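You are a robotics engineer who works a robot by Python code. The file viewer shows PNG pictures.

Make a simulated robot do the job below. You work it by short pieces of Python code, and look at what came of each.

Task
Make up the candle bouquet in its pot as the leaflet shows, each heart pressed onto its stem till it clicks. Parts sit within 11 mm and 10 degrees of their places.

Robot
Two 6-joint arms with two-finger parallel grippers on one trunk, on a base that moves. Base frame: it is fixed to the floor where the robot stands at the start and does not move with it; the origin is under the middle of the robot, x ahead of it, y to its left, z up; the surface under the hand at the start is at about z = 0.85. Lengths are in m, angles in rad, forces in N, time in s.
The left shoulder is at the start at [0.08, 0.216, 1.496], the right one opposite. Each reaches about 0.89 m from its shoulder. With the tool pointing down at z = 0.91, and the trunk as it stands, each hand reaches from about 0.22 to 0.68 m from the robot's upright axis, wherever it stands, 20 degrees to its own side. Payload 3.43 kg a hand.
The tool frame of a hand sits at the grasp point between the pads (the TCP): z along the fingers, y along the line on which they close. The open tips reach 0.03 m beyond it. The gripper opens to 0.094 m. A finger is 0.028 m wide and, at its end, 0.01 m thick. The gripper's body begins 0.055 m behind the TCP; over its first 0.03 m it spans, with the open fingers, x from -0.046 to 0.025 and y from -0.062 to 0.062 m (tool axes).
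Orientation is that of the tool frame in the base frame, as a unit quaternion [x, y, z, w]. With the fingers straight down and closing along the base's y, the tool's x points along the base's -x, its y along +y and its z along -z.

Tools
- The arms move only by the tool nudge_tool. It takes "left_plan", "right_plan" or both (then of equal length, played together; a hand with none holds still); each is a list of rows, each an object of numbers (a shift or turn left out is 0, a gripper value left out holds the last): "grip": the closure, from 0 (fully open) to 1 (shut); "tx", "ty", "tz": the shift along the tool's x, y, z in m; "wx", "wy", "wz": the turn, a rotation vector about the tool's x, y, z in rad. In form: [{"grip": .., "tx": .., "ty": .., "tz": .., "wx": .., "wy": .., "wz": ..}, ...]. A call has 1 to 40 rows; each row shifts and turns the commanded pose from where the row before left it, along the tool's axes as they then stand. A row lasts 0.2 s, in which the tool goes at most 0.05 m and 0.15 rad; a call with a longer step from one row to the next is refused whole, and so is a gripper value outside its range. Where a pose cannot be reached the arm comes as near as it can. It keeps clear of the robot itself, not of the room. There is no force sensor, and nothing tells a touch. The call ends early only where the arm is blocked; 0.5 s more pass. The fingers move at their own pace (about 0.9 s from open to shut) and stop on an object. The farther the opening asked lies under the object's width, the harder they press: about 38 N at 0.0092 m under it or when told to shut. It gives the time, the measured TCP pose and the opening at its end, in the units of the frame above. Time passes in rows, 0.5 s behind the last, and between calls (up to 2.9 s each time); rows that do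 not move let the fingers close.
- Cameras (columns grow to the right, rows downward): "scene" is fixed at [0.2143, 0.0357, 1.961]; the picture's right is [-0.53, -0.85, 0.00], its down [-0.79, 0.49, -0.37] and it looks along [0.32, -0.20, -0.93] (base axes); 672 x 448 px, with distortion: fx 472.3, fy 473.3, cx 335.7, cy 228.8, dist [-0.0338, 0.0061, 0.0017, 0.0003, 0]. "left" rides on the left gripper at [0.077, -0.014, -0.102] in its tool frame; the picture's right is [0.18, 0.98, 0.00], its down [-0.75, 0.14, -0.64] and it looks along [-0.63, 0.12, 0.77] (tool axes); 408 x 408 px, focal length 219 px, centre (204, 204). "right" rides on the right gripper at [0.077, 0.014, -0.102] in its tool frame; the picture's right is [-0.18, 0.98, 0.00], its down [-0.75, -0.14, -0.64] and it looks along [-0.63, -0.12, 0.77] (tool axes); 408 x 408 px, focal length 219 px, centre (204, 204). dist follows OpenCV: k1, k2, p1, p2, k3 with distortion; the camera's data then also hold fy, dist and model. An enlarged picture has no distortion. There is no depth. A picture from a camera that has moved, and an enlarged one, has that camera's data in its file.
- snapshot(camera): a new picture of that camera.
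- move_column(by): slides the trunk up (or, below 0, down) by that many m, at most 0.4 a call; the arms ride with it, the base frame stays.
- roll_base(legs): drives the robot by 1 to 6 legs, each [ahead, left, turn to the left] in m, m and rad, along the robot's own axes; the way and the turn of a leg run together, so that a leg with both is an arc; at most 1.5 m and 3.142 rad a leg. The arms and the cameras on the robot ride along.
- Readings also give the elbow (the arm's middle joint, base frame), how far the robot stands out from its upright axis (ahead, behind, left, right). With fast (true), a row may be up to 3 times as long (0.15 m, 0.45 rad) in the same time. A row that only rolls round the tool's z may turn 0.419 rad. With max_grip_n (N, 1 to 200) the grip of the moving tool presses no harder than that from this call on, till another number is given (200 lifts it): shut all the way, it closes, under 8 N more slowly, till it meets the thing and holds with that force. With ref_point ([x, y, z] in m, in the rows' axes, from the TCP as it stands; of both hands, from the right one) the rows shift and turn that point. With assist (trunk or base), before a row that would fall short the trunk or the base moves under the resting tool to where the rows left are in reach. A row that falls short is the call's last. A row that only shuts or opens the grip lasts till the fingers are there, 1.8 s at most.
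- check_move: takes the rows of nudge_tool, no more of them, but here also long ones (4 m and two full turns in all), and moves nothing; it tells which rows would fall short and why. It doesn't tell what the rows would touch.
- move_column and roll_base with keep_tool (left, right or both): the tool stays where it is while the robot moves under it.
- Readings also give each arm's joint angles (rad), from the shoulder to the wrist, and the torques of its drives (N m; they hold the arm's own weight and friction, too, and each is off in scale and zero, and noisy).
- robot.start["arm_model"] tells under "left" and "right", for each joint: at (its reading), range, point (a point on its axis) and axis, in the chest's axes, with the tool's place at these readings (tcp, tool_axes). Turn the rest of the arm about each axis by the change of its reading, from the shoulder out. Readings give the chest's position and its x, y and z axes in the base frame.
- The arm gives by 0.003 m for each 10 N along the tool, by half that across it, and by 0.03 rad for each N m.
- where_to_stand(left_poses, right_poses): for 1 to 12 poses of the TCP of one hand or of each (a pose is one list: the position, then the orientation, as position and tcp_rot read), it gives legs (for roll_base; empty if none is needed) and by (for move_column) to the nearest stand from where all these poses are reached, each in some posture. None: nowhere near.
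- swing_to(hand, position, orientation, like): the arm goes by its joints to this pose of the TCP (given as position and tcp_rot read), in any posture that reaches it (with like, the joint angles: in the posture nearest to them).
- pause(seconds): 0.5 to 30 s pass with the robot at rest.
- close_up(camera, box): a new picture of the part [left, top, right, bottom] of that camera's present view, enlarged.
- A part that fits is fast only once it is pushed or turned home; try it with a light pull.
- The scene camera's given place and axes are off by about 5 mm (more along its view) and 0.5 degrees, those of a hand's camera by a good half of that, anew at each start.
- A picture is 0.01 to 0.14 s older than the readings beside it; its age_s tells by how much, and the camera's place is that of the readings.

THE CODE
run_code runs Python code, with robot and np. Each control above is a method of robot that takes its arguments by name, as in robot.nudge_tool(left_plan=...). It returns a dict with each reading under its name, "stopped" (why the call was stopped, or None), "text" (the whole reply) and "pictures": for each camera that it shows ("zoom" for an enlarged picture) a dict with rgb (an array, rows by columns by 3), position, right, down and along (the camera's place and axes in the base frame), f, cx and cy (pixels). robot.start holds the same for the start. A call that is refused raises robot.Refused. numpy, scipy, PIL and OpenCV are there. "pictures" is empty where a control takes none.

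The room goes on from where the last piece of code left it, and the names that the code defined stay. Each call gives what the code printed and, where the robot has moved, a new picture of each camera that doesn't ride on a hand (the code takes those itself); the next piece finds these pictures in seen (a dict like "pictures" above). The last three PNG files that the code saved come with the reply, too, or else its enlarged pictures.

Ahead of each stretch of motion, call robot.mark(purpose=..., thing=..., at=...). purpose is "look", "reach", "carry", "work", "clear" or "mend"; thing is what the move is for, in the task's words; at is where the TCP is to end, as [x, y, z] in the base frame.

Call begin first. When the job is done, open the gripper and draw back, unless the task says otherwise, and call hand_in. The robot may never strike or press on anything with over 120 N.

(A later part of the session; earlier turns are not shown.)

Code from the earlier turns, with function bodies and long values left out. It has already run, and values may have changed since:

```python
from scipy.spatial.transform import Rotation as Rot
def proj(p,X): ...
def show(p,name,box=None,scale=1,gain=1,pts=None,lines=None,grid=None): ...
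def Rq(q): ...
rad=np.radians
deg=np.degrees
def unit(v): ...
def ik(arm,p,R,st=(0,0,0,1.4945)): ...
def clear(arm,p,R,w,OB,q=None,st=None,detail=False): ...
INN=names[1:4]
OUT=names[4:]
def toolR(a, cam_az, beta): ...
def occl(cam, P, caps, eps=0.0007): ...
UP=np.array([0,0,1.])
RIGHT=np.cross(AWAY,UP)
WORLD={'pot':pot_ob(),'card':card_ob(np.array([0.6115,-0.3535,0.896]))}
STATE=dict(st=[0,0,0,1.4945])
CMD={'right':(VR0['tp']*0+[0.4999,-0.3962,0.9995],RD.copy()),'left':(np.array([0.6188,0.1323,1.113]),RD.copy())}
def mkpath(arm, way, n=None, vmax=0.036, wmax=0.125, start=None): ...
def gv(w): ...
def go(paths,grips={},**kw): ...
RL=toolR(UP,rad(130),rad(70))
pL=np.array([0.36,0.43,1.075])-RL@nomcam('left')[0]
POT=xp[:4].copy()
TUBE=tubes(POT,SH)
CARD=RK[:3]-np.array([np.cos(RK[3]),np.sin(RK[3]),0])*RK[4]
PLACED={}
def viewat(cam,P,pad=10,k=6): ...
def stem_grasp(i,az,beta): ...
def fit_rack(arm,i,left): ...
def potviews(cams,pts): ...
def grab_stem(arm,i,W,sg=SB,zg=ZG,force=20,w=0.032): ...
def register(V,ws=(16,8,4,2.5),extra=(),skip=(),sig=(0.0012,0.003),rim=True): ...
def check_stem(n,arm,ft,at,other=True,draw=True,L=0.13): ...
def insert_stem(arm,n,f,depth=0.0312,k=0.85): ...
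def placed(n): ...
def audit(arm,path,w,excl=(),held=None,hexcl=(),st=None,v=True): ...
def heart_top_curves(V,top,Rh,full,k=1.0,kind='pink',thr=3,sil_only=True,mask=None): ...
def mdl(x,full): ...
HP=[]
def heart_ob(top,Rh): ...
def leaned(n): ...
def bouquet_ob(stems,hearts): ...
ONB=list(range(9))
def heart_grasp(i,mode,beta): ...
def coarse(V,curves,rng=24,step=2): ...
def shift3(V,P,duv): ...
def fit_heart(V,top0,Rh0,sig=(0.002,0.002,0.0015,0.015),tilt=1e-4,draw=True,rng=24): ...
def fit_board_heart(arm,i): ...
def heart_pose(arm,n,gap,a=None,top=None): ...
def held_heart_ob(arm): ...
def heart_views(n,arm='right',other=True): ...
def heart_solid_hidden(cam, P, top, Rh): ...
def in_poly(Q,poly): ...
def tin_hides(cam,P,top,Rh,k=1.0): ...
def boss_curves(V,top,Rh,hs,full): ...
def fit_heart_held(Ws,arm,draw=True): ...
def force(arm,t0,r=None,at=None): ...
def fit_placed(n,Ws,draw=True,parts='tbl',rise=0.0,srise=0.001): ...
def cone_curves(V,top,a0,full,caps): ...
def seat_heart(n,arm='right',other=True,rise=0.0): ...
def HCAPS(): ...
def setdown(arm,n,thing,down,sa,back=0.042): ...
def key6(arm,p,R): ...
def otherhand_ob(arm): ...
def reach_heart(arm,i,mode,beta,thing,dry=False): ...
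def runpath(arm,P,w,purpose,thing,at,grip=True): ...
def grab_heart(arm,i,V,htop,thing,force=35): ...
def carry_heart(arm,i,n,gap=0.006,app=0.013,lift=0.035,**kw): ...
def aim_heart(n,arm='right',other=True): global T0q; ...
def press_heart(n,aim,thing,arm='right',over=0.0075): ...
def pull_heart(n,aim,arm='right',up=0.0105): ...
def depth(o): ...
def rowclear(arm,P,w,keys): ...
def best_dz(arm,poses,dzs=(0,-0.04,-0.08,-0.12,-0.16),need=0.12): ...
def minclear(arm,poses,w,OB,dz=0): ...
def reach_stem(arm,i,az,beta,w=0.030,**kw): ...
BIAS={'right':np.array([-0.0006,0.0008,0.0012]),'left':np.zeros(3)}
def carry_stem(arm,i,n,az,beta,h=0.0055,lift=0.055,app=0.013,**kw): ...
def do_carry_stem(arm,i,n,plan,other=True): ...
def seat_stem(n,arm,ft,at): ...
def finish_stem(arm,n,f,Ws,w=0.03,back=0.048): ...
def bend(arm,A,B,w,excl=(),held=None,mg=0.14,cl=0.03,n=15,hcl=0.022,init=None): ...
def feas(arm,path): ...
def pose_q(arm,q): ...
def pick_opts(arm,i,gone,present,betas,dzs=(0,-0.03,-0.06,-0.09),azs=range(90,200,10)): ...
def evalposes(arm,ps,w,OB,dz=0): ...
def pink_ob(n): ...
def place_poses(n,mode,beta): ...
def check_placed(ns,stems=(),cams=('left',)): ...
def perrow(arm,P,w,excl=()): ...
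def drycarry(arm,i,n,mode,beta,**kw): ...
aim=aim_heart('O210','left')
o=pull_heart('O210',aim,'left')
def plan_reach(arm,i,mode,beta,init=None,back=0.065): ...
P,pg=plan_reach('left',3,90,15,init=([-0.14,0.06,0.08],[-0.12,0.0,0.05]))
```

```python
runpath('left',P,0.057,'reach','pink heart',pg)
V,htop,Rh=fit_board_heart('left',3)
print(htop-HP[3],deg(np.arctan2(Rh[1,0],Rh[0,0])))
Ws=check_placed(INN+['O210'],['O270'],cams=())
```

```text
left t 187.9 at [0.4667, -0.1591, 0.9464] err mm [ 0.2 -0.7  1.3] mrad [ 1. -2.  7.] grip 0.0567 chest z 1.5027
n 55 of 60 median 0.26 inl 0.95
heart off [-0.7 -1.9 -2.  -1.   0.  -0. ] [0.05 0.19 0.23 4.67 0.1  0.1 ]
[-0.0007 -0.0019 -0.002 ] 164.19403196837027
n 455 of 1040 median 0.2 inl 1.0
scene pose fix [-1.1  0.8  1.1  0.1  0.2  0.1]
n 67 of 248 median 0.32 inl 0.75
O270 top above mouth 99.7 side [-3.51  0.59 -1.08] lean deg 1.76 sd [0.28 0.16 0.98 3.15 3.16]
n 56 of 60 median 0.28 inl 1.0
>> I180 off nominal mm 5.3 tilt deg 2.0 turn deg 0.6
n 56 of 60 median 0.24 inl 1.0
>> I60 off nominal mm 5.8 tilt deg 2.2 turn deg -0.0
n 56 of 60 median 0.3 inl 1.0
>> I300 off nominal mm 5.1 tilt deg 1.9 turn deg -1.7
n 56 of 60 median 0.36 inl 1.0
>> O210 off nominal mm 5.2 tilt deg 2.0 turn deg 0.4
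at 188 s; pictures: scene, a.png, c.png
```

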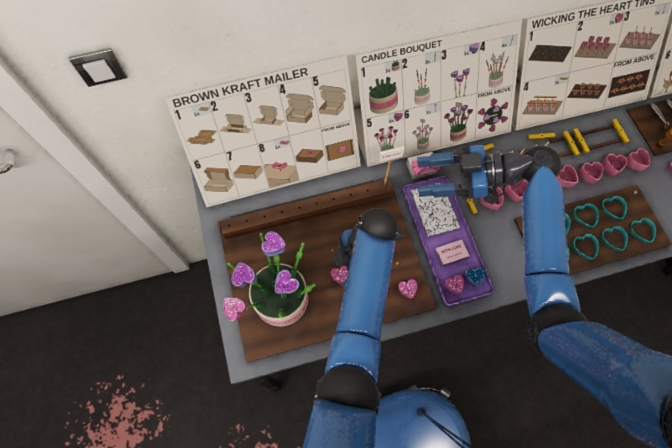

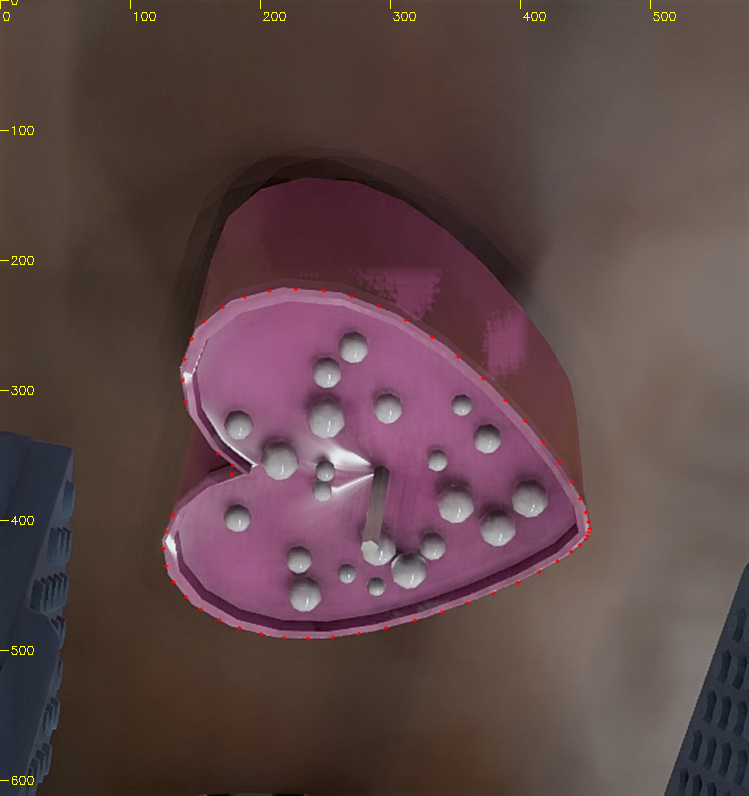

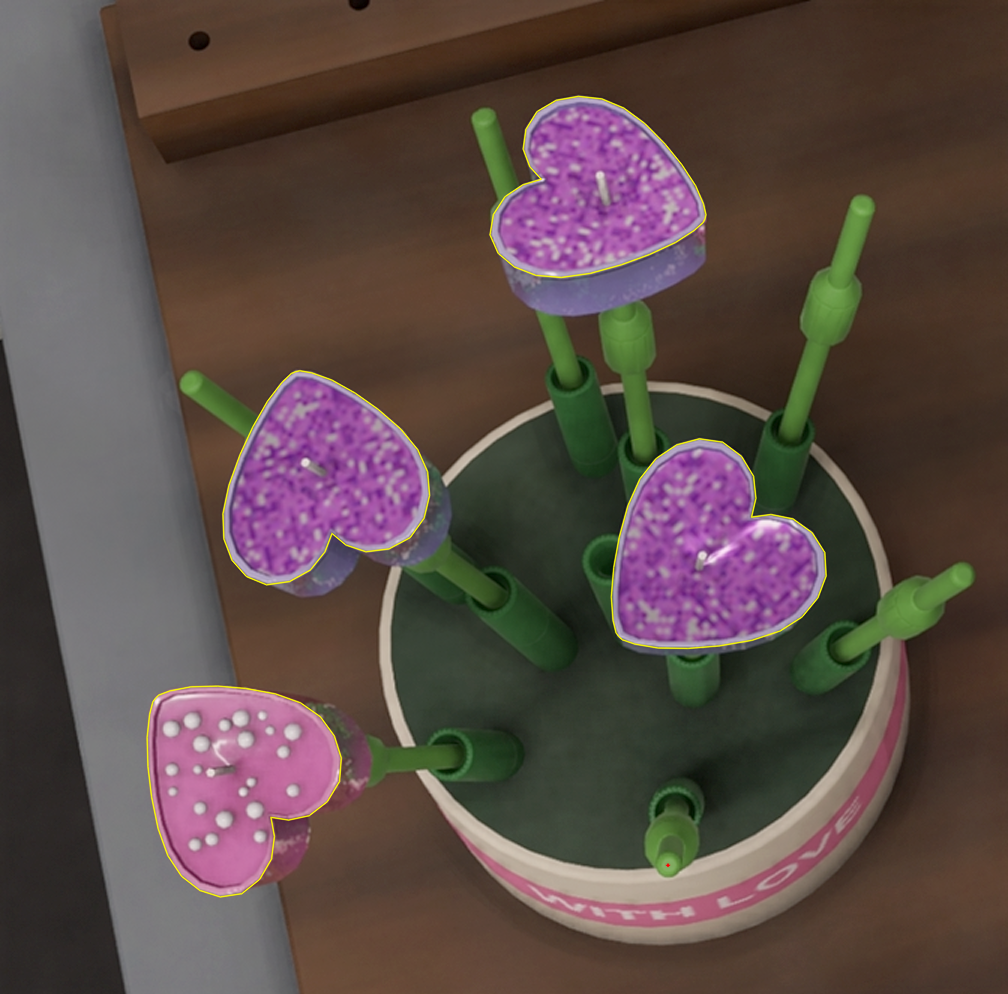

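```python
grab_heart('left',3,V,htop,'pink heart')
BIAS['left']=np.array([0.0003,-0.0005,0.003])
P,at_=carry_heart('left',3,'O270',gap=0.0045,init=([-0.04,-0.04,0.02],[-0.1,-0.05,0.06]))
perrow('left',P,0.043,['bh3']); ok=feas('left',P); print(ok); m,c=audit('left',P,0.043,excl=['bh3'],v=False)
assert ok[0] and m>0.08 and c>0.012
runpath('left',P,0,'carry','pink heart',at_,grip=False); WORLD.pop('bh3'); ONB.remove(3)
aim=aim_heart('O270','left')
```

```text
left: 4 rows, margin 0.36 at 0 (end 0.38), clear 5 mm bh3 at 3, joint step 0.07
left t 190.2 at [0.47, -0.1484, 0.9071] err mm [0.2 1.1 2.9] mrad [ 1. -2.  7.] grip 0.0418 chest z 1.5027
bend cost 1.02 [-0.04 -0.04  0.    0.05 -0.04  0.02 -0.1  -0.05  0.06 -0.01  0.02  0.  ]
left: 17 rows, margin 0.16 at 14 (end 0.19), clear 24 mm hI300 at 16, joint step 0.24
 held: 25 26 27 32 40 48 58 64 66 64 59 54 51 47 45 42 40 37 36 36 36 36 38 40 36 31 26 18 14 12 10sO270 7sO270 5sO270
0.38/34 0.38/40 0.36/47 0.31/39 0.27/32 0.23/31 0.20/40 0.19/51 0.17/51 0.17/44 0.19/42 0.21/42 0.22/32 0.18/30 0.16/27 0.17/24 0.19/24
(True, 'every row is in reach')
left t 194.1 at [0.3949, 0.0305, 1.1166] err mm [-1.3 -1.1  1.9] mrad [-3.  3.  6.] grip 0.0418 chest z 1.5027
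n 416 of 1040 median 0.44 inl 0.99
left pose fix [ 2.9 -0.2  1.5  0.   2.  -1.1]
n 372 of 920 median 0.26 inl 0.95
right pose fix [0.7 1.  0.7 0.1 0.8 0.8]
n 36 of 168 median 0.09 inl 1.0
held heart fix [-1.2  0.  -0.9  4.4  1.1] sd [0.2 0.7 0.1 8.2 7.8]
n 212 of 496 median 0.37 inl 0.98
O270 top above mouth 99.6 side [-3.9   0.56 -1.2 ] lean deg 1.99 sd [0.08 0.1  0.1  1.16 1.45]
stem top moved [-0.4 -0.  -0.2]
>> gap 7.2 side [-0.41  0.06 -0.14] angle [-0.03 -0.63  0.05] turn 0.4
at 194 s; pictures: scene, a.png, b.png
```

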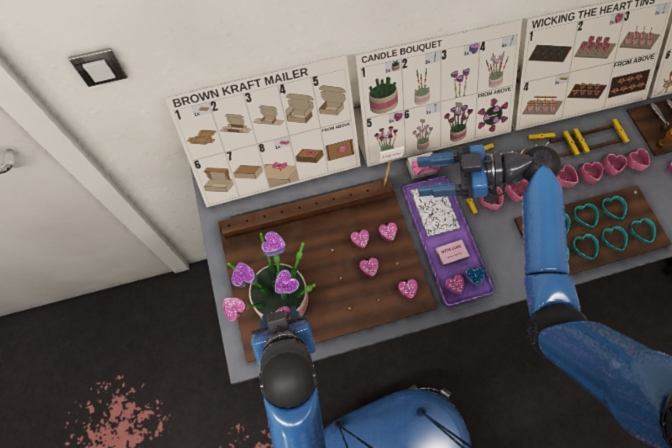

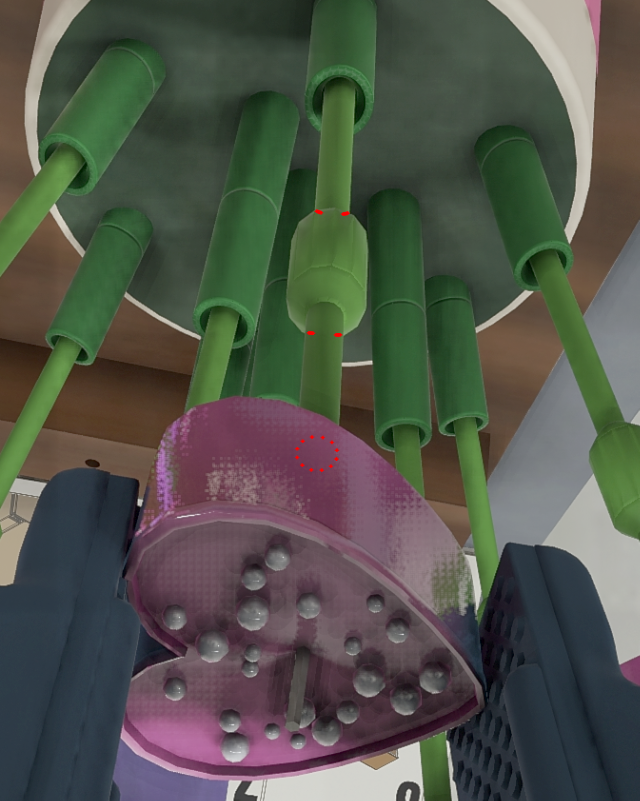

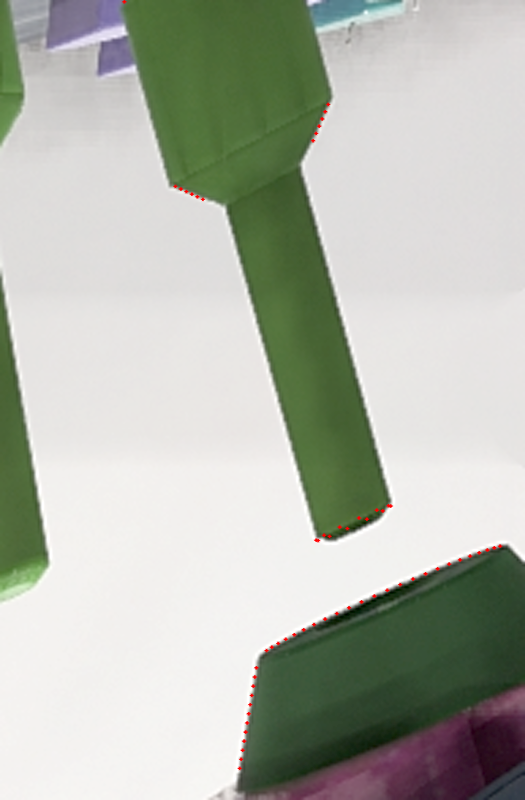

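```python
o=press_heart('O270',aim,'pink heart','left'); print(depth(o))
if depth(o)>0.0101: o=pull_heart('O270',aim,'left'); print(depth(o))
```

```text
left t 196.0 at [0.4029, 0.0305, 1.0997] err mm [-3.   1.3  8.4] mrad [-6. -3.  8.] grip 0.0418 chest z 1.502
force [  3.8  -0.3 -13.7] along 14.2
n 385 of 1040 median 0.45 inl 0.98
left pose fix [1.2 1.4 0.8 1.3 1.1 0.3]
n 378 of 920 median 0.25 inl 0.93
right pose fix [ 0.   0.5  0.7  2.  -0.5  1.5]
n 40 of 168 median 0.08 inl 1.0
held heart fix [-0.2  0.  -0.1 -2.  -0. ] sd [0.2 0.7 0.1 7.7 7.7]
n 173 of 400 median 0.3 inl 0.99
O270 top above mouth 99.0 side [-3.39  0.88 -1.07] lean deg 1.81 sd [0.11 0.11 0.12 1.58 1.55]
>> boss below tip mm 10.43 side [-0.12  0.01 -0.04] boss above mouth 88.58 angle [0.06 0.02 0.02]
0.010431820759510048
left t 197.0 at [0.402, 0.0309, 1.1034] err mm [-0.6  0.8  2.2] mrad [-3.  3.  6.] grip 0.0418 chest z 1.5017
force [-0.4 -0.1  1.3]
n 383 of 1040 median 0.45 inl 0.98
left pose fix [ 2.  -0.6  2.  -0.1  2.7 -0.7]
n 382 of 920 median 0.27 inl 0.93
right pose fix [1.1 1.  1.7 0.7 0.7 0.3]
n 41 of 168 median 0.08 inl 0.98
held heart fix [-0.1  0.   0.1 -2.  -0. ] sd [0.2 0.7 0.1 7.8 7.7]
n 173 of 400 median 0.35 inl 1.0
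O270 top above mouth 102.3 side [-2.41  1.19 -0.81] lean deg 1.34 sd [0.12 0.11 0.11 1.64 1.6 ]
>> boss below tip mm 10.41 side [-0.12 -0.01 -0.04] boss above mouth 91.84 angle [-0.05 -0.04 -0.01]
0.010409171316084858
at 197 s; pictures: scene, a.png, b.png
```

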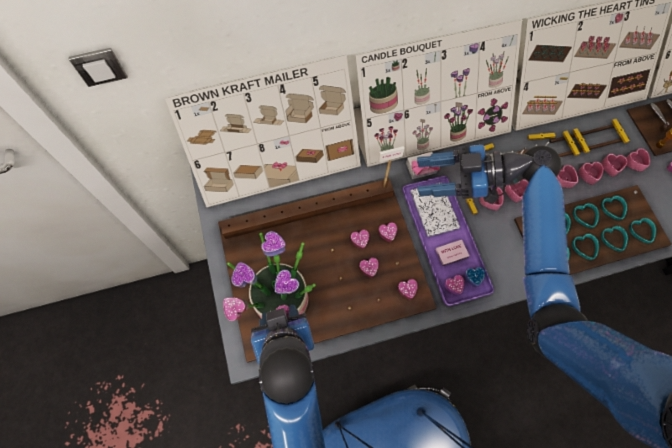

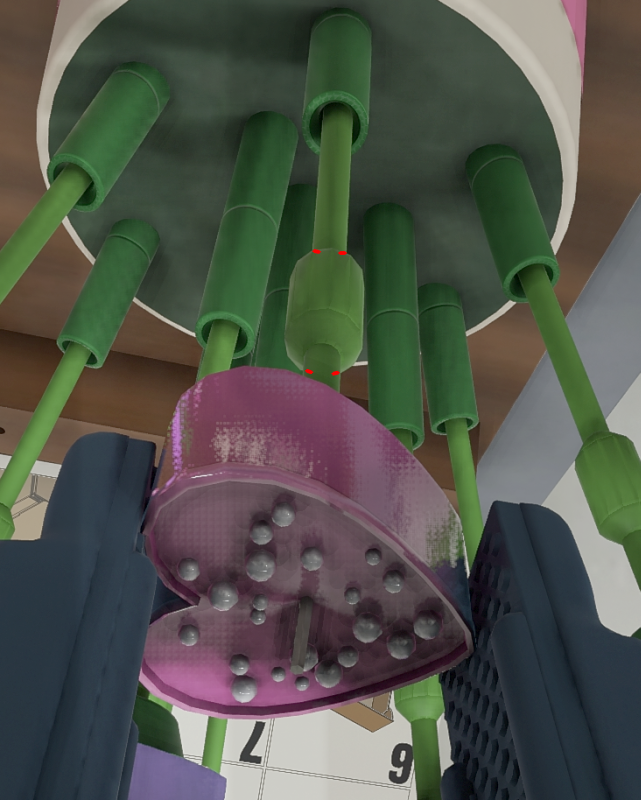

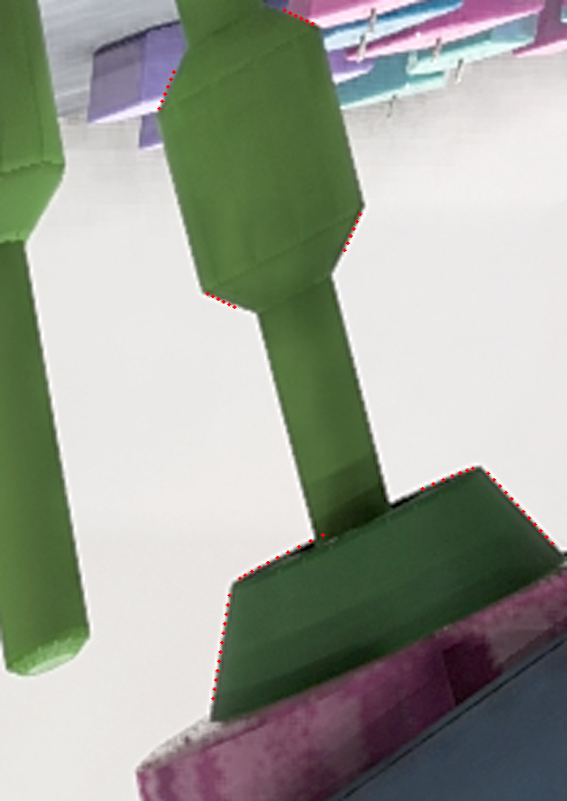

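```python
setdown('left','O270','pink heart',0.0048,aim[2],back=0.036)
print(pL,RL.round(2), pL+RL@np.array([0.077,-0.014,-0.102]))
order=['O150','O90','O30','O330']
def vis(cam):
    out=[]; done=INN+['O210','O270']
    for n in order+['C']:
        caps=[]
        for m in INN+OUT:
            if m==n: continue
            st,a=PLACED[m]; caps+=[(st-a*0.1,st,0.0032),(st-a*0.046,st-a*0.028,0.0065)]
            if m in done: caps+=[(st+a*0.008,st+a*0.012,0.022),(st-a*0.006,st,0.011)]
        for m,(T,aT) in TUBE.items():
            if m!=n: caps.append((T-aT*0.04,T-aT*0.004,0.0065))
        if n=='C':
            T,aT=TUBE[n]; s_=unit(np.cross(aT,cam-T)); pts=[T+aT*h+s_*x for h in (0,0.006,0.015,0.03) for x in (-0.004,0.004)]
        else:
            st,a=PLACED[n]; s_=unit(np.cross(a,cam-st)); pts=[st+a*h+s_*x for h,w_ in ((0,0.003),(-0.024,0.005),(-0.05,0.005),(0.009,0.009),(-0.008,0.009)) for x in (-w_,w_)]
        out.append(1-occl(cam,np.array(pts),caps).mean()); done=done+[n]
    return np.round(out,1)
for az in range(80,175,5):
    print(az,[vis(POT[:3]*[1,1,0]+[d*np.cos(rad(az)),d*np.sin(rad(az)),z]).tolist() for d,z in ((0.42,1.06),(0.42,1.02),(0.33,1.04))])
```

```text
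left t 197.8 at [0.4028, 0.0276, 1.1004] err mm [-1.3 -2.1  3.7] mrad [ 3. -2.  5.] grip 0.0418 chest z 1.5031
force [-0.8  0.9 -0.9]
left: 4 rows, margin 0.14 at 3 (end 0.14), clear 24 mm hI300 at 0, joint step 0.04
left t 199.7 at [0.3857, 0.0346, 1.1293] err mm [ 0.9 -0.5  2.7] mrad [ 3. -2.  5.] grip 0.0568 chest z 1.5018
[0.4493 0.3454 1.1125] [[-0.22  0.77  0.6 ]
 [ 0.26  0.64 -0.72]
 [-0.94  0.   -0.34]] [0.36  0.43  1.075]
80 [[1.0, 0.9, 0.8, 0.1, 0.5], [1.0, 1.0, 0.8, 0.3, 0.5], [1.0, 1.0, 0.8, 0.1, 0.5]]
85 [[1.0, 0.7, 0.6, 0.5, 0.5], [1.0, 1.0, 0.4, 0.9, 0.5], [1.0, 0.7, 0.5, 0.7, 0.5]]
90 [[1.0, 0.3, 0.1, 0.9, 1.0], [1.0, 0.7, 0.0, 1.0, 1.0], [1.0, 0.5, 0.1, 1.0, 1.0]]
95 [[1.0, 0.6, 0.5, 1.0, 1.0], [1.0, 0.4, 0.4, 1.0, 1.0], [1.0, 0.5, 0.4, 1.0, 1.0]]
100 [[1.0, 0.5, 0.6, 1.0, 0.5], [1.0, 0.5, 0.9, 1.0, 0.5], [1.0, 0.7, 0.6, 1.0, 0.5]]
105 [[1.0, 1.0, 0.1, 0.9, 0.2], [1.0, 0.8, 0.5, 0.8, 0.4], [1.0, 0.9, 0.2, 0.9, 0.4]]
110 [[1.0, 1.0, 0.9, 0.5, 0.8], [1.0, 1.0, 1.0, 0.5, 0.8], [1.0, 1.0, 1.0, 0.7, 0.9]]
115 [[1.0, 1.0, 1.0, 0.6, 1.0], [1.0, 1.0, 1.0, 0.4, 1.0], [1.0, 1.0, 1.0, 0.5, 1.0]]
120 [[1.0, 0.9, 1.0, 0.3, 1.0], [1.0, 1.0, 1.0, 0.8, 1.0], [1.0, 1.0, 1.0, 0.4, 1.0]]
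125 [[1.0, 0.4, 0.9, 0.7, 1.0], [1.0, 0.9, 0.8, 1.0, 1.0], [1.0, 0.6, 0.8, 0.8, 1.0]]
130 [[1.0, 0.2, 0.5, 0.9, 1.0], [1.0, 0.3, 0.5, 1.0, 1.0], [1.0, 0.0, 0.5, 1.0, 1.0]]
135 [[0.9, 0.5, 0.4, 0.9, 1.0], [1.0, 0.5, 0.4, 1.0, 1.0], [1.0, 0.8, 0.4, 1.0, 1.0]]
140 [[0.9, 0.5, 0.1, 1.0, 1.0], [1.0, 0.5, 0.3, 1.0, 1.0], [1.0, 0.5, 0.1, 1.0, 1.0]]
145 [[0.6, 0.9, 0.5, 1.0, 1.0], [1.0, 0.9, 1.0, 1.0, 1.0], [0.7, 0.9, 0.7, 1.0, 1.0]]
150 [[0.3, 1.0, 0.9, 1.0, 1.0], [0.6, 1.0, 1.0, 1.0, 1.0], [0.3, 1.0, 1.0, 1.0, 1.0]]
155 [[0.5, 1.0, 1.0, 1.0, 1.0], [0.4, 1.0, 1.0, 1.0, 1.0], [0.4, 1.0, 1.0, 1.0, 1.0]]
160 [[0.6, 0.6, 1.0, 1.0, 0.5], [0.6, 1.0, 1.0, 1.0, 0.5], [0.7, 0.8, 1.0, 1.0, 0.5]]
165 [[1.0, 0.1, 1.0, 1.0, 0.2], [1.0, 0.5, 0.8, 1.0, 0.4], [0.9, 0.2, 1.0, 1.0, 0.4]]
170 [[1.0, 0.8, 0.7, 1.0, 0.8], [1.0, 0.8, 0.7, 1.0, 0.9], [1.0, 0.8, 0.6, 1.0, 0.9]]
at 200 s; pictures: scene
```

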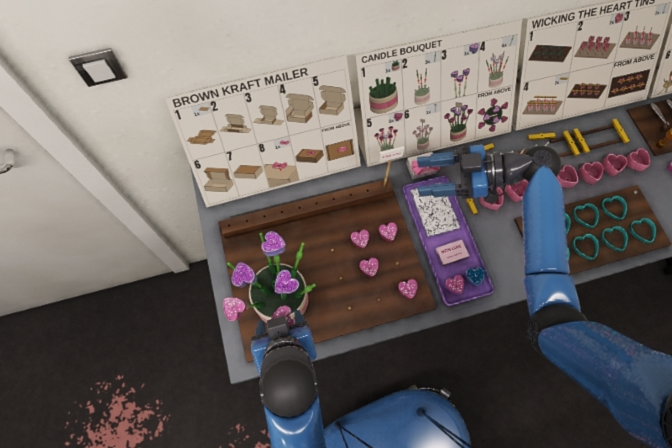

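```python
CAML=np.array([0.077,-0.014,-0.102]); look=np.array([-0.63,0.12,0.77]); cr=np.array([0.18,0.98,0]); cd=np.array([-0.75,0.14,-0.64])
for az,d,z in ((122,0.42,1.025),(122,0.38,1.025),(123,0.42,1.03),(121,0.42,1.02)):
    cam=POT[:3]*[1,1,0]+[d*np.cos(rad(az)),d*np.sin(rad(az)),z]; print(az,d,z,vis(cam))
    for ta,b in ((130,70),(140,70),(150,70),(140,78),(125,80)):
        R=toolR(UP,rad(ta),rad(b)); p=cam-R@CAML; q,m=ik('left',p,R,STATE['st'])
        X=(np.array([PLACED[n][0]+UP*0.03 for n in OUT]+[POT[:3]])-cam)@R; uv=np.c_[X@cr/(X@look),X@cd/(X@look)]*219+204
        print('   ',ta,b,round(m,2),p.round(3),uv.min(0).round(),uv.max(0).round())
```

```text
122 0.42 1.025 [1.  0.9 1.  0.9 1. ]
    130 70 0.14 [0.368 0.274 1.062] [105.  63.] [200. 171.]
    140 70 0.29 [0.381 0.291 1.062] [54. 50.] [161. 166.]
    150 70 0.45 [0.391 0.31  1.062] [-11.  32.] [120. 162.]
    140 78 0.26 [0.376 0.295 1.079] [54. -0.] [165. 134.]
    125 80 0.03 [0.355 0.274 1.083] [130.  10.] [225. 135.]
122 0.38 1.025 [1.  1.  1.  0.8 1. ]
    130 70 0.25 [0.389 0.24  1.062] [100.  57.] [204. 178.]
    140 70 0.41 [0.402 0.257 1.062] [48. 43.] [166. 173.]
    150 70 0.57 [0.412 0.276 1.062] [-19.  24.] [125. 170.]
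    140 78 0.38 [0.397 0.261 1.079] [48. -9.] [170. 141.]
    125 80 0.14 [0.376 0.24  1.083] [125.   2.] [229. 142.]
123 0.42 1.03 [1.  0.9 1.  0.8 1. ]
    130 70 0.13 [0.362 0.27  1.067] [109.  61.] [204. 169.]
    140 70 0.28 [0.375 0.287 1.067] [59. 48.] [166. 164.]
    150 70 0.43 [0.385 0.306 1.067] [-5. 30.] [125. 159.]
    140 78 0.25 [0.37  0.291 1.084] [59. -3.] [170. 131.]
    125 80 0.02 [0.349 0.27  1.088] [135.   7.] [230. 132.]
121 0.42 1.02 [1.  1.  1.  0.8 1. ]
    130 70 0.16 [0.374 0.278 1.057] [101.  65.] [195. 174.]
    140 70 0.31 [0.387 0.295 1.057] [49. 52.] [157. 169.]
    150 70 0.46 [0.398 0.314 1.057] [-18.  34.] [115. 166.]
    140 78 0.28 [0.382 0.299 1.074] [49.  3.] [161. 137.]
    125 80 0.04 [0.361 0.277 1.078] [126.  13.] [221. 137.]
at 200 s; pictures: none, as the robot has not moved
```

```python
cam=POT[:3]*[1,1,0]+[0.42*np.cos(rad(122)),0.42*np.sin(rad(122)),1.025]; RL=toolR(UP,rad(136),rad(70)); pL=cam-RL@CAML
PL=mkpath('left',bend('left',CMD['left'],(pL,RL),0.057,init=([-0.02,0.0,0.05],[-0.03,0,0.04]))+[(pL,RL)]); audit('left',PL,0.057); perrow('left',PL,0.057); print(feas('left',PL)); print(np.array([p for p,_ in PL]).round(3)[::2])
PR,pg=plan_reach('right',2,-90,25)
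keep=CMD['left']; CMD['left']=(pL,RL)
P2=drycarry('right',2,'O150',-90,25,init=([0.05,0.0,0.15],[0.12,0.0,0.06]))
CMD['left']=keep
```

```text
bend cost 1.34 [ 0.02 -0.04  0.07 -0.31  0.44  0.   -0.01 -0.01  0.03 -0.04  0.06  0.  ]
left: 12 rows, margin 0.12 at 1.5 (end 0.23), clear 15 mm hO270 at 0, joint step 0.22
0.13/14hO270 0.12/20 0.12/27 0.14/35 0.18/43 0.24/56 0.27/75 0.27/91 0.26/109 0.25/129 0.24/142 0.23/148
(True, 'every row is in reach')
[[0.386 0.037 1.129]
 [0.39  0.056 1.14 ]
 [0.388 0.11  1.141]
 [0.38  0.174 1.12 ]
 [0.375 0.234 1.09 ]
 [0.376 0.277 1.066]]
bend cost 0.0 [-0. -0. -0.  0.  0.  0. -0. -0. -0.  0.  0.  0.]
right: 29 rows, margin 0.32 at 22 (end 0.43), clear 19 mm bh2 at 28, joint step 0.14
0.39/59 0.39/59 0.39/58 0.40/55 0.40/55 0.40/57 0.39/60 0.39/63 0.39/67 0.39/71 0.38/77 0.38/78 0.37/77 0.37/76 0.36/72 0.35/67 0.35/64 0.34/61 0.34/61 0.33/61 0.33/62 0.33/61 0.32/59 0.32/56 0.33/51 0.33/42 0.34/43 0.40/26 0.43/18bh2
(True, 'every row is in reach') other hand 0.137
[[ 0.499 -0.377  1.113]
 [ 0.5   -0.371  1.104]
 [ 0.501 -0.363  1.093]
 [ 0.502 -0.355  1.081]
 [ 0.503 -0.346  1.07 ]
 [ 0.504 -0.338  1.058]
 [ 0.505 -0.33   1.047]
 [ 0.506 -0.322  1.035]
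 [ 0.507 -0.313  1.024]
 [ 0.508 -0.305  1.012]
 [ 0.509 -0.297  1.001]
 [ 0.51  -0.289  0.989]
 [ 0.511 -0.28   0.977]
 [ 0.512 -0.273  0.966]
 [ 0.51  -0.281  0.942]]
bend cost 1.88 [ 0.06 -0.03  0.1   0.22  0.1  -0.01  0.11  0.01  0.09  0.07  0.08 -0.01]
right: 26 rows, margin 0.18 at 18 (end 0.29), clear 24 mm hI180 at 25, joint step 0.14
 held: 26 27 28 28 31 34 41 45 51 59 67 74 82 91 101 108 100 92 85 77 71 66 62 59 57 56 56 48 42 36 31 27 24 21 20 20 21 22 25 29 34 34 30 26 20 17 16 14 12 9sO150 6sO150
0.44/34 0.45/42 0.38/42 0.33/42 0.29/37 0.26/33 0.24/35 0.23/39 0.22/29 0.22/34 0.23/41 0.24/52 0.26/64 0.29/54 0.32/39 0.28/30 0.24/29 0.20/32 0.18/34 0.18/35 0.21/36 0.25/34 0.31/31 0.30/29 0.29/27 0.29/24
[[ 0.505 -0.298  0.914]
 [ 0.514 -0.286  0.958]
 [ 0.535 -0.259  0.996]
 [ 0.554 -0.229  1.029]
 [ 0.572 -0.197  1.059]
 [ 0.587 -0.162  1.083]
 [ 0.599 -0.126  1.103]
 [ 0.607 -0.089  1.118]
 [ 0.61  -0.052  1.129]
 [ 0.608 -0.015  1.134]
 [ 0.6    0.02   1.136]
 [ 0.586  0.054  1.134]
 [ 0.573  0.073  1.126]]
at 200 s; pictures: scene
```

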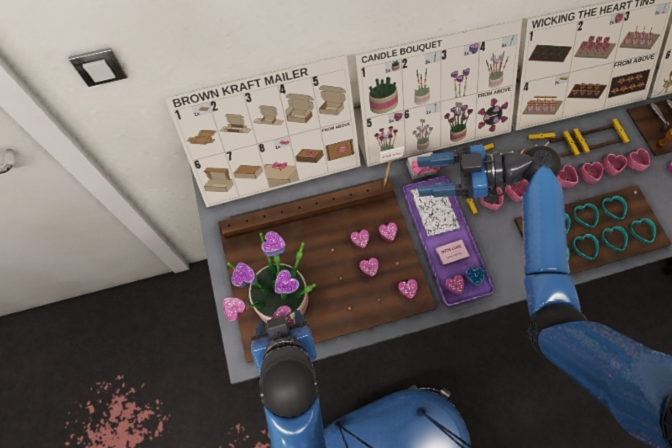

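```python
print(CARD)
pts=np.array([CARD+UP*h+RIGHT*s for h in (-0.02,0.19) for s in (-0.04,0.04)])
VC1=viewat('right',pts,6); show(VC1,'a.png',gain=1.2,pts=[proj(VC1,CARD)])
VC2=viewat('scene',pts,6); show(VC2,'b.png',gain=1.2,pts=[proj(VC2,CARD)])
print(VC1['position'])
```

```text
[ 0.6115 -0.3613  0.8957]
[ 0.4197 -0.4655  1.0704]
at 200 s; pictures: a.png, b.png
```

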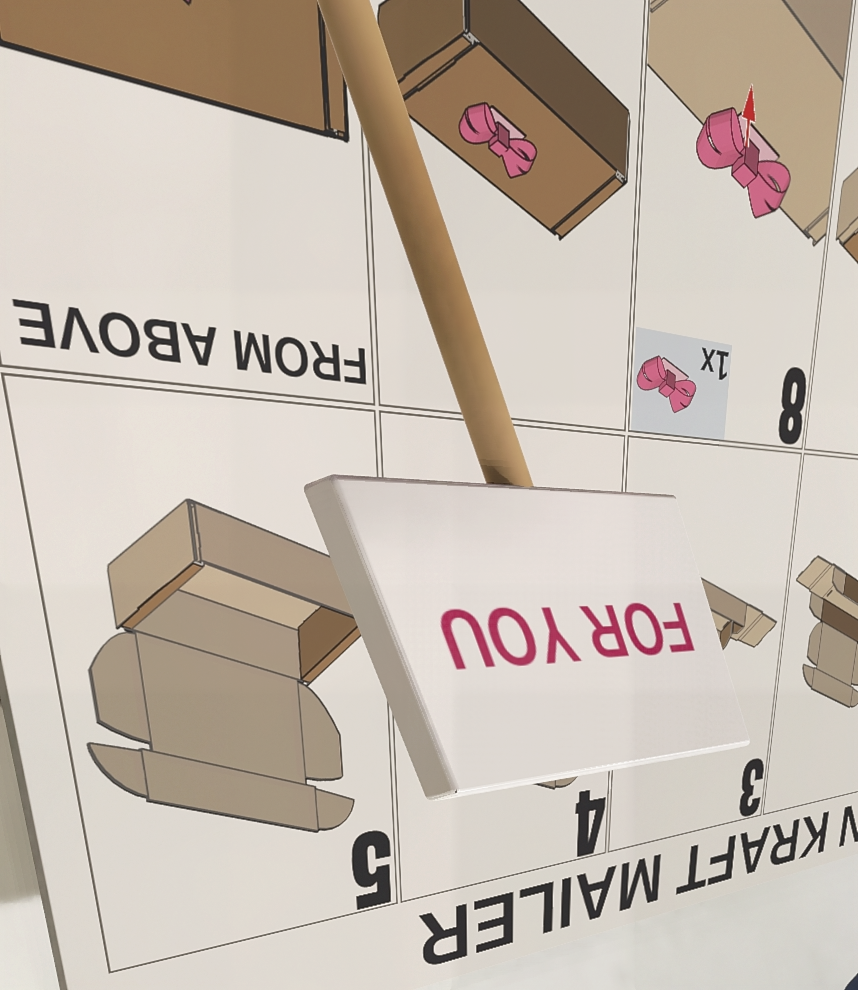

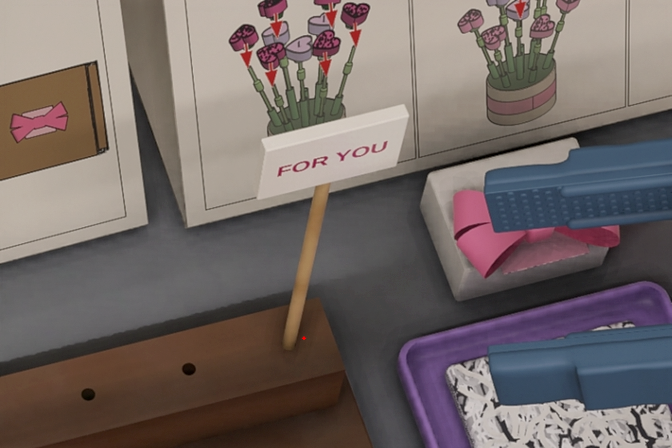

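```python
PL2=PL+[PL[-1]]*(len(PR)-len(PL))
robot.mark(purpose='reach',thing='pink heart',at=pg.tolist())
r=go({'right':PR,'left':PL2},{'right':gv(0.057)})
V,htop,Rh=fit_board_heart('right',2)
print(htop-HP[2],deg(np.arctan2(Rh[1,0],Rh[0,0])))
Ws=check_placed(INN+['O210','O270'],order,cams=('left',))
```

```text
right t 201.9 at [0.5012, -0.3512, 1.0773] err mm [ -8.3 -69.9 135.5] mrad [ 244. -640. 2138.] grip 0.0571 chest z 1.5018
left t 201.9 at [0.3772, 0.1915, 1.1135] err mm [  1.1 -92.4  51. ] mrad [ 46. 321.  52.] grip 0.0568 chest z 1.5018
n 30 of 60 median 0.27 inl 0.93
heart off [-1.   0.1 -0.4  2.6  0.  -0. ] [0.37 0.26 0.58 5.85 0.1  0.1 ]
[-0.001   0.0001 -0.0004] 164.39613344803686
n 516 of 920 median 0.26 inl 0.91
left pose fix [ 1.9  0.9  1.2  0.4 -1.3 -0.8]
n 394 of 1040 median 0.25 inl 0.99
scene pose fix [-1.4  1.   1.6  0.1  0.2  0.1]
n 130 of 496 median 0.24 inl 1.0
O150 top above mouth 99.7 side [ 2.53  2.47 -1.08] lean deg 1.81 sd [0.16 0.11 0.18 3.   1.8 ]
n 80 of 496 median 0.11 inl 1.0
O90 top above mouth 99.9 side [ 3.21 -0.03 -0.95] lean deg 1.66 sd [0.22 0.14 0.3  3.66 1.79]
n 185 of 496 median 0.13 inl 1.0
O30 top above mouth 99.9 side [ 0.99 -3.46 -1.1 ] lean deg 1.78 sd [0.18 0.16 0.27 3.15 2.05]
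n 219 of 496 median 0.23 inl 1.0
O330 top above mouth 99.8 side [-2.61 -2.47 -1.1 ] lean deg 1.79 sd [0.1  0.16 0.16 1.91 2.42]
n 56 of 60 median 0.28 inl 1.0
>> I180 off nominal mm 5.4 tilt deg 2.1 turn deg 0.8
n 56 of 60 median 0.25 inl 1.0
>> I60 off nominal mm 5.7 tilt deg 2.2 turn deg -0.1
n 56 of 60 median 0.32 inl 1.0
>> I300 off nominal mm 5.1 tilt deg 1.9 turn deg -1.9
n 56 of 60 median 0.36 inl 1.0
>> O210 off nominal mm 5.2 tilt deg 2.0 turn deg 0.3
n 53 of 60 median 0.35 inl 1.0
>> O270 off nominal mm 4.8 tilt deg 1.8 turn deg -0.1
at 202 s; pictures: scene, a.png, c.png, b.png
```

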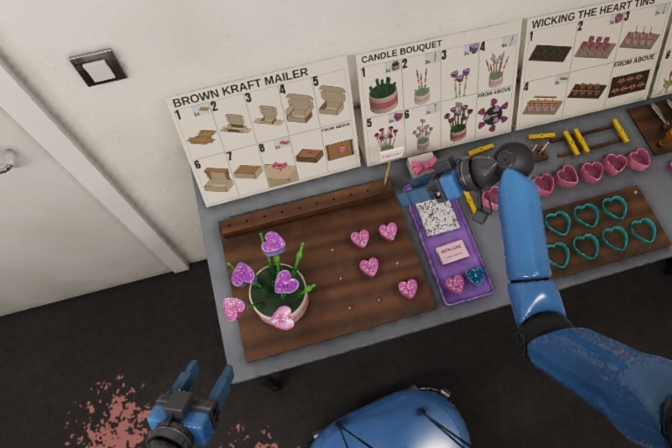

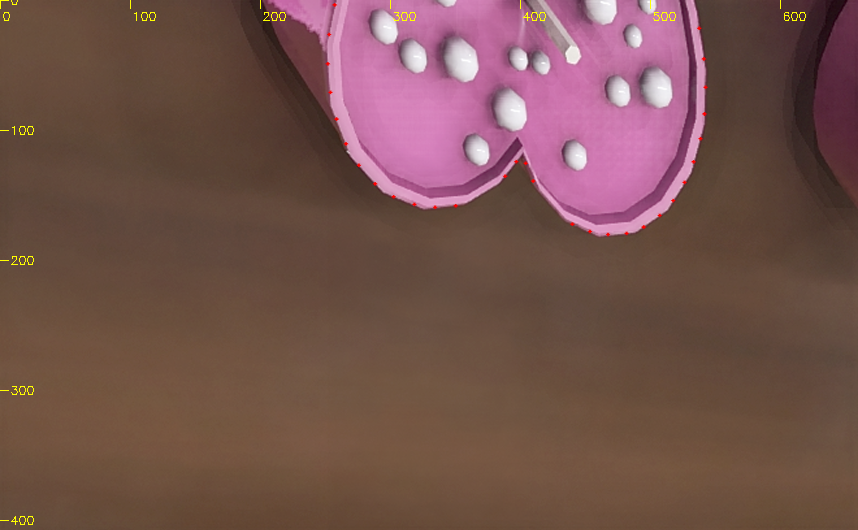

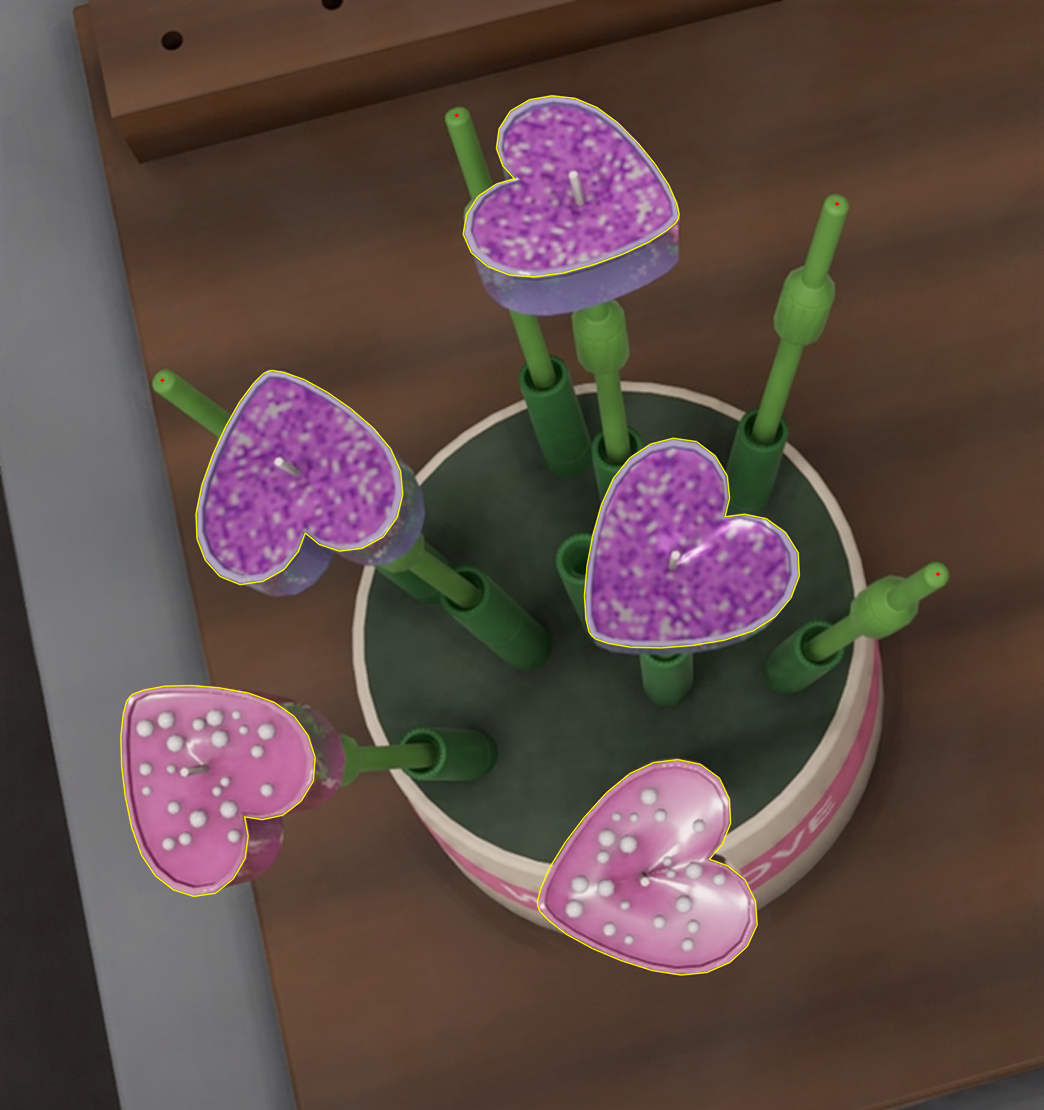

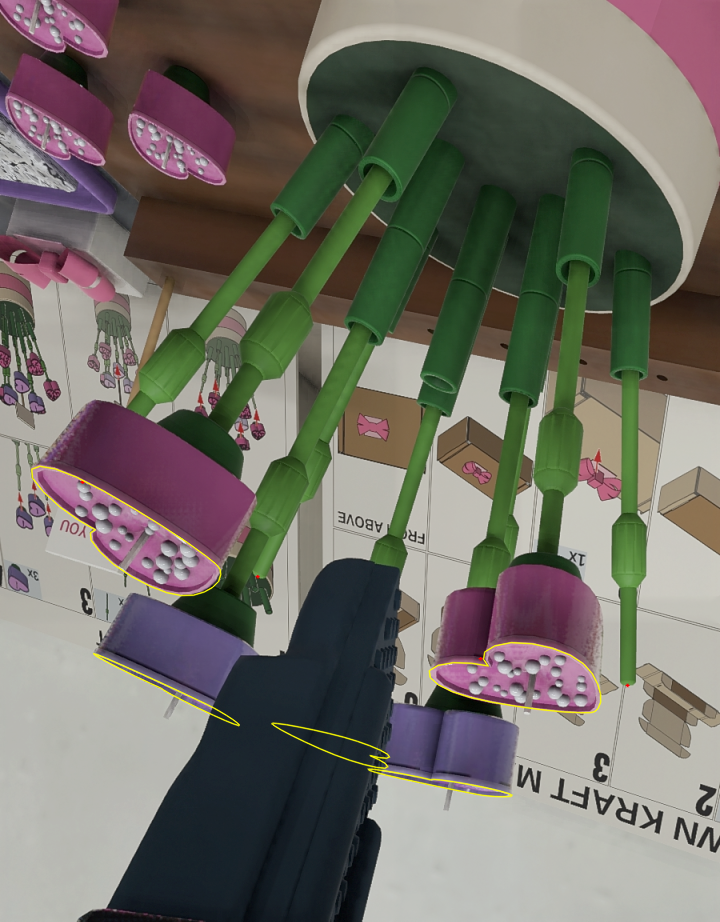

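```python
print(r['stopped']); print(r['text'][:2500])
for arm,Pp in (('right',PR),('left',PL)):
    p=np.array(r[arm+'_position']); R=Rq(r[arm+'_tcp_rot'])
    print(arm,[(i,round(1000*np.linalg.norm(p-a),1),round(1000*Rot.from_matrix(R@b.T).magnitude())) for i,(a,b) in enumerate(Pp) if 4<i<10])
```

```text
None
time_s: 201.9
left_position: [0.3772, 0.1915, 1.1135]
left_tcp_rot: [0.261, 0.847, -0.23, 0.402]
left_grip_width: 0.0568
left_joint angles: [0.815, -0.237, 0.0, 2.208, 0.979, -1.737, -0.979]
left_joint torques: [0.41, 4.17, -0.14, 7.62, 0.76, 0.35, 0.01]
left_elbow: [0.0236, 0.1205, 1.139]
left hand out of reach, approached as far as the arm can: row 8 (row 8: the arm would meet the robot's body; short by 0.015 m and 0.052 rad)
right_position: [0.5012, -0.3512, 1.0773]
right_tcp_rot: [-0.111, 0.907, 0.295, 0.28]
right_grip_width: 0.0571
right_joint angles: [0.316, 0.286, 0.0, 1.553, 0.822, -1.618, -0.562]
right_joint torques: [-0.34, 14.2, 0.03, 7.99, 0.91, 0.43, -0.09]
right_elbow: [0.1293, -0.335, 1.1661]
left joints allow a turn about the tool's z of: [1.92, -3.84]
right joints allow a turn about the tool's z of: [3.491, -2.443]
trunk travel left (down, up): [-0.834, 0.006]
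robot x, y, heading: [-0.0502, -0.0529, -0.133]
stands out: [0.624, 0.382, 0.468, 0.419]
chest position: [-0.047, -0.0501, 1.5018]
chest axes: [[0.9904, -0.1382, -0.0001], [0.1382, 0.9904, 0.0004], [0.0, -0.0004, 1.0]]
right [(5, np.float64(12.4), 248), (6, np.float64(5.4), 125), (7, np.float64(2.1), 2), (8, np.float64(9.0), 123), (9, np.float64(16.1), 246)]
left [(5, np.float64(52.6), 166), (6, np.float64(18.9), 58), (7, np.float64(15.2), 51), (8, np.float64(48.9), 157), (9, np.float64(79.0), 250)]
at 202 s; pictures: none, as the robot has not moved
```

```python
CMD['right']=PR[7]; CMD['left']=(np.array(r['left_position']),Rq(r['left_tcp_rot']))
print([ik('left',*k,STATE['st'])[0][:4].round(2).tolist() for k in PL])
print('old',ik('left',np.array([0.4493,0.3454,1.1125]),toolR(UP,rad(130),rad(70)),STATE['st'])[0].round(2))
for az,d,z in ((122,0.42,1.025),(122,0.5,1.02),(121,0.55,1.01),(112,0.42,1.03),(112,0.36,1.03),(111,0.45,1.02),(110,0.40,1.03),(113,0.45,1.03)):
    cam=POT[:3]*[1,1,0]+[d*np.cos(rad(az)),d*np.sin(rad(az)),z]; print(az,d,z,vis(cam))
    for ta,b in ((az+8,65),(az+16,70),(az+8,72)):
        R=toolR(UP,rad(ta),rad(b)); p=cam-R@CAML; q,m=ik('left',p,R,STATE['st'])
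        X=(np.array([PLACED[n][0]+UP*0.03 for n in OUT]+[POT[:3]])-cam)@R; uv=np.c_[X@cr/(X@look),X@cd/(X@look)]*219+204
        print('   ',ta,b,round(m,2),q[:4].round(2),p.round(3),uv.min(0).round(),uv.max(0).round())
```

```text
[[-0.21, -0.23, 0.0, 2.44], [-0.13, -0.21, 0.0, 2.44], [0.02, -0.19, 0.0, 2.44], [0.2, -0.19, 0.0, 2.42], [0.4, -0.2, 0.0, 2.38], [0.58, -0.23, 0.0, 2.33], [0.74, -0.24, 0.0, 2.25], [0.87, -0.23, 0.0, 2.15], [0.99, -0.2, 0.0, 2.03], [1.07, -0.16, 0.0, 1.91], [1.11, -0.12, 0.0, 1.81], [1.12, -0.11, 0.0, 1.78]]
old [ 1.05  0.21  0.    1.56  1.26 -1.84 -1.45]
122 0.42 1.025 [1.  0.9 1.  0.9 1. ]
    130 65 0.16 [ 1.09 -0.09  0.    1.78] [0.37  0.272 1.052] [103.  88.] [197. 191.]
    138 70 0.26 [ 1.13 -0.11  0.    1.78] [0.379 0.287 1.062] [65. 53.] [169. 167.]
    130 72 0.13 [ 1.13 -0.08  0.    1.75] [0.367 0.275 1.067] [105.  52.] [201. 164.]
122 0.5 1.02 [1. 1. 1. 1. 1.]
    130 65 -0.02 [1.29 0.01 0.   1.66] [0.327 0.34  1.047] [111.  99.] [190. 184.]
    138 70 0.08 [1.33 0.   0.   1.65] [0.336 0.355 1.057] [74. 66.] [162. 160.]
    130 72 -0.05 [1.33 0.03 0.   1.61] [0.324 0.343 1.062] [113.  65.] [194. 157.]
121 0.55 1.01 [1. 1. 1. 1. 1.]
    129 65 -0.09 [1.38 0.12 0.   1.49] [0.307 0.386 1.037] [115. 108.] [186. 184.]
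    137 70 -0.0 [1.42 0.11 0.   1.48] [0.317 0.401 1.047] [78. 75.] [158. 160.]
    129 72 -0.12 [1.41 0.14 0.   1.44] [0.305 0.389 1.052] [117.  74.] [190. 157.]
112 0.42 1.03 [1.  1.  1.  0.4 1. ]
    120 65 0.1 [0.99 0.12 0.   1.56] [0.418 0.291 1.057] [104.  85.] [196. 187.]
    128 70 0.2 [1.02 0.1  0.   1.56] [0.43  0.304 1.067] [66. 49.] [169. 163.]
    120 72 0.07 [1.02 0.13 0.   1.52] [0.416 0.294 1.072] [106.  48.] [200. 160.]
112 0.36 1.03 [1.  1.  1.  0.5 1. ]
    120 65 0.22 [0.84 0.05 0.   1.64] [0.441 0.235 1.057] [94. 75.] [203. 197.]
    128 70 0.33 [0.88 0.03 0.   1.64] [0.452 0.249 1.067] [55. 38.] [176. 174.]
    120 72 0.2 [0.88 0.06 0.   1.6 ] [0.439 0.239 1.072] [97. 37.] [207. 170.]
111 0.45 1.02 [1.  1.  1.  0.4 0.9]
    119 65 0.05 [1.04 0.18 0.   1.45] [0.413 0.32  1.047] [107.  95.] [193. 189.]
    127 70 0.15 [1.07 0.17 0.   1.45] [0.424 0.333 1.057] [70. 60.] [165. 166.]
    119 72 0.03 [1.07 0.2  0.   1.4 ] [0.411 0.324 1.062] [110.  59.] [197. 162.]
110 0.4 1.03 [1.  1.  1.  0.5 0.9]
    118 65 0.13 [0.92 0.13 0.   1.54] [0.435 0.275 1.057] [100.  82.] [198. 189.]
    126 70 0.23 [0.96 0.12 0.   1.54] [0.447 0.288 1.067] [62. 46.] [170. 166.]
    118 72 0.1 [0.95 0.15 0.   1.5 ] [0.433 0.278 1.072] [103.  45.] [202. 162.]
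113 0.45 1.03 [1.  1.  1.  0.6 1. ]
    121 65 0.05 [1.06 0.14 0.   1.54] [0.402 0.317 1.057] [108.  89.] [194. 183.]
    129 70 0.15 [1.1  0.12 0.   1.54] [0.413 0.331 1.067] [71. 53.] [166. 159.]
    121 72 0.02 [1.09 0.15 0.   1.49] [0.399 0.32  1.072] [111.  53.] [198. 156.]
at 202 s; pictures: none, as the robot has not moved
```

```python
cam=POT[:3]*[1,1,0]+[0.41*np.cos(rad(112.5)),0.41*np.sin(rad(112.5)),1.025]; RL=toolR(UP,rad(127),rad(69)); pL=cam-RL@CAML; print(vis(cam))
p0,R0=CMD['left']; Rm=Rot.from_matrix([R0,RL]).mean().as_matrix()
PL=mkpath('left',[((p0+pL)/2+[0.012,-0.006,0.0],Rm,0.05),(pL,RL)]); audit('left',PL,0.057); print([ik('left',*k,STATE['st'])[0][:2].round(2).tolist() for k in PL]); print(feas('left',PL))
PRb=PR[8:]; print(feas('right',PRb))
robot.mark(purpose='reach',thing='pink heart',at=pg.tolist())
r=go({'right':PRb,'left':PL+[PL[-1]]*(len(PRb)-len(PL))},{'right':gv(0.057)})
assert 'out of reach' not in r['text'], r['text']
V,htop,Rh=fit_board_heart('right',2)
print(htop-HP[2],deg(np.arctan2(Rh[1,0],Rh[0,0])))
Ws=check_placed([],order,cams=('left',))
_go=go
def go(paths,grips={},**kw):
    r=_go(paths,grips,**kw)
    bad=[l for l in r['text'].split('\n') if 'out of reach' in l or 'blocked' in l]
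    assert not bad and r['stopped'] is None, (bad,r['stopped'])
    return r
```

```text
[1.  1.  1.  0.4 1. ]
left: 6 rows, margin 0.21 at 5 (end 0.21), clear 83 mm hO210 at 1, joint step 0.18
[[0.83, -0.22], [0.86, -0.17], [0.9, -0.09], [0.95, -0.0], [0.99, 0.06], [1.0, 0.08]]
(True, 'every row is in reach')
(True, 'every row is in reach')
right t 206.6 at [0.5066, -0.281, 0.9428] err mm [-2.9  0.3  1. ] mrad [3. 2. 4.] grip 0.0571 chest z 1.5018
left t 206.6 at [0.4293, 0.2901, 1.0618] err mm [ 0.1 -1.6  1.5] mrad [-5.  1.  4.] grip 0.0568 chest z 1.5018
n 56 of 60 median 0.29 inl 0.96
heart off [ 1.1 -0.1  0.4  0.7  0.   0. ] [0.09 0.21 0.19 4.62 0.1  0.1 ]
[ 0.0011 -0.0001  0.0004] 164.2888537160265
n 403 of 920 median 0.31 inl 0.89
left pose fix [ 1.4 -0.   1.9 -1.5 -0.9 -0.8]
n 392 of 1040 median 0.21 inl 1.0
scene pose fix [-1.1  0.9  1.1  0.1  0.2  0.1]
n 156 of 496 median 0.37 inl 0.96
O150 top above mouth 99.6 side [ 2.83  2.44 -1.14] lean deg 1.87 sd [0.12 0.12 0.15 2.5  2.19]
n 160 of 496 median 0.23 inl 1.0
O90 top above mouth 99.8 side [ 3.61 -0.02 -1.07] lean deg 1.83 sd [0.15 0.13 0.17 2.53 1.72]
n 250 of 496 median 0.13 inl 0.99
O30 top above mouth 99.8 side [ 1.17 -3.38 -1.09] lean deg 1.76 sd [0.11 0.14 0.15 2.48 2.05]
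n 120 of 496 median 0.18 inl 1.0
O330 top above mouth 99.8 side [-2.57 -2.38 -1.07] lean deg 1.73 sd [0.26 0.22 0.96 2.17 3.71]
at 207 s; pictures: scene, a.png, c.png, b.png
```

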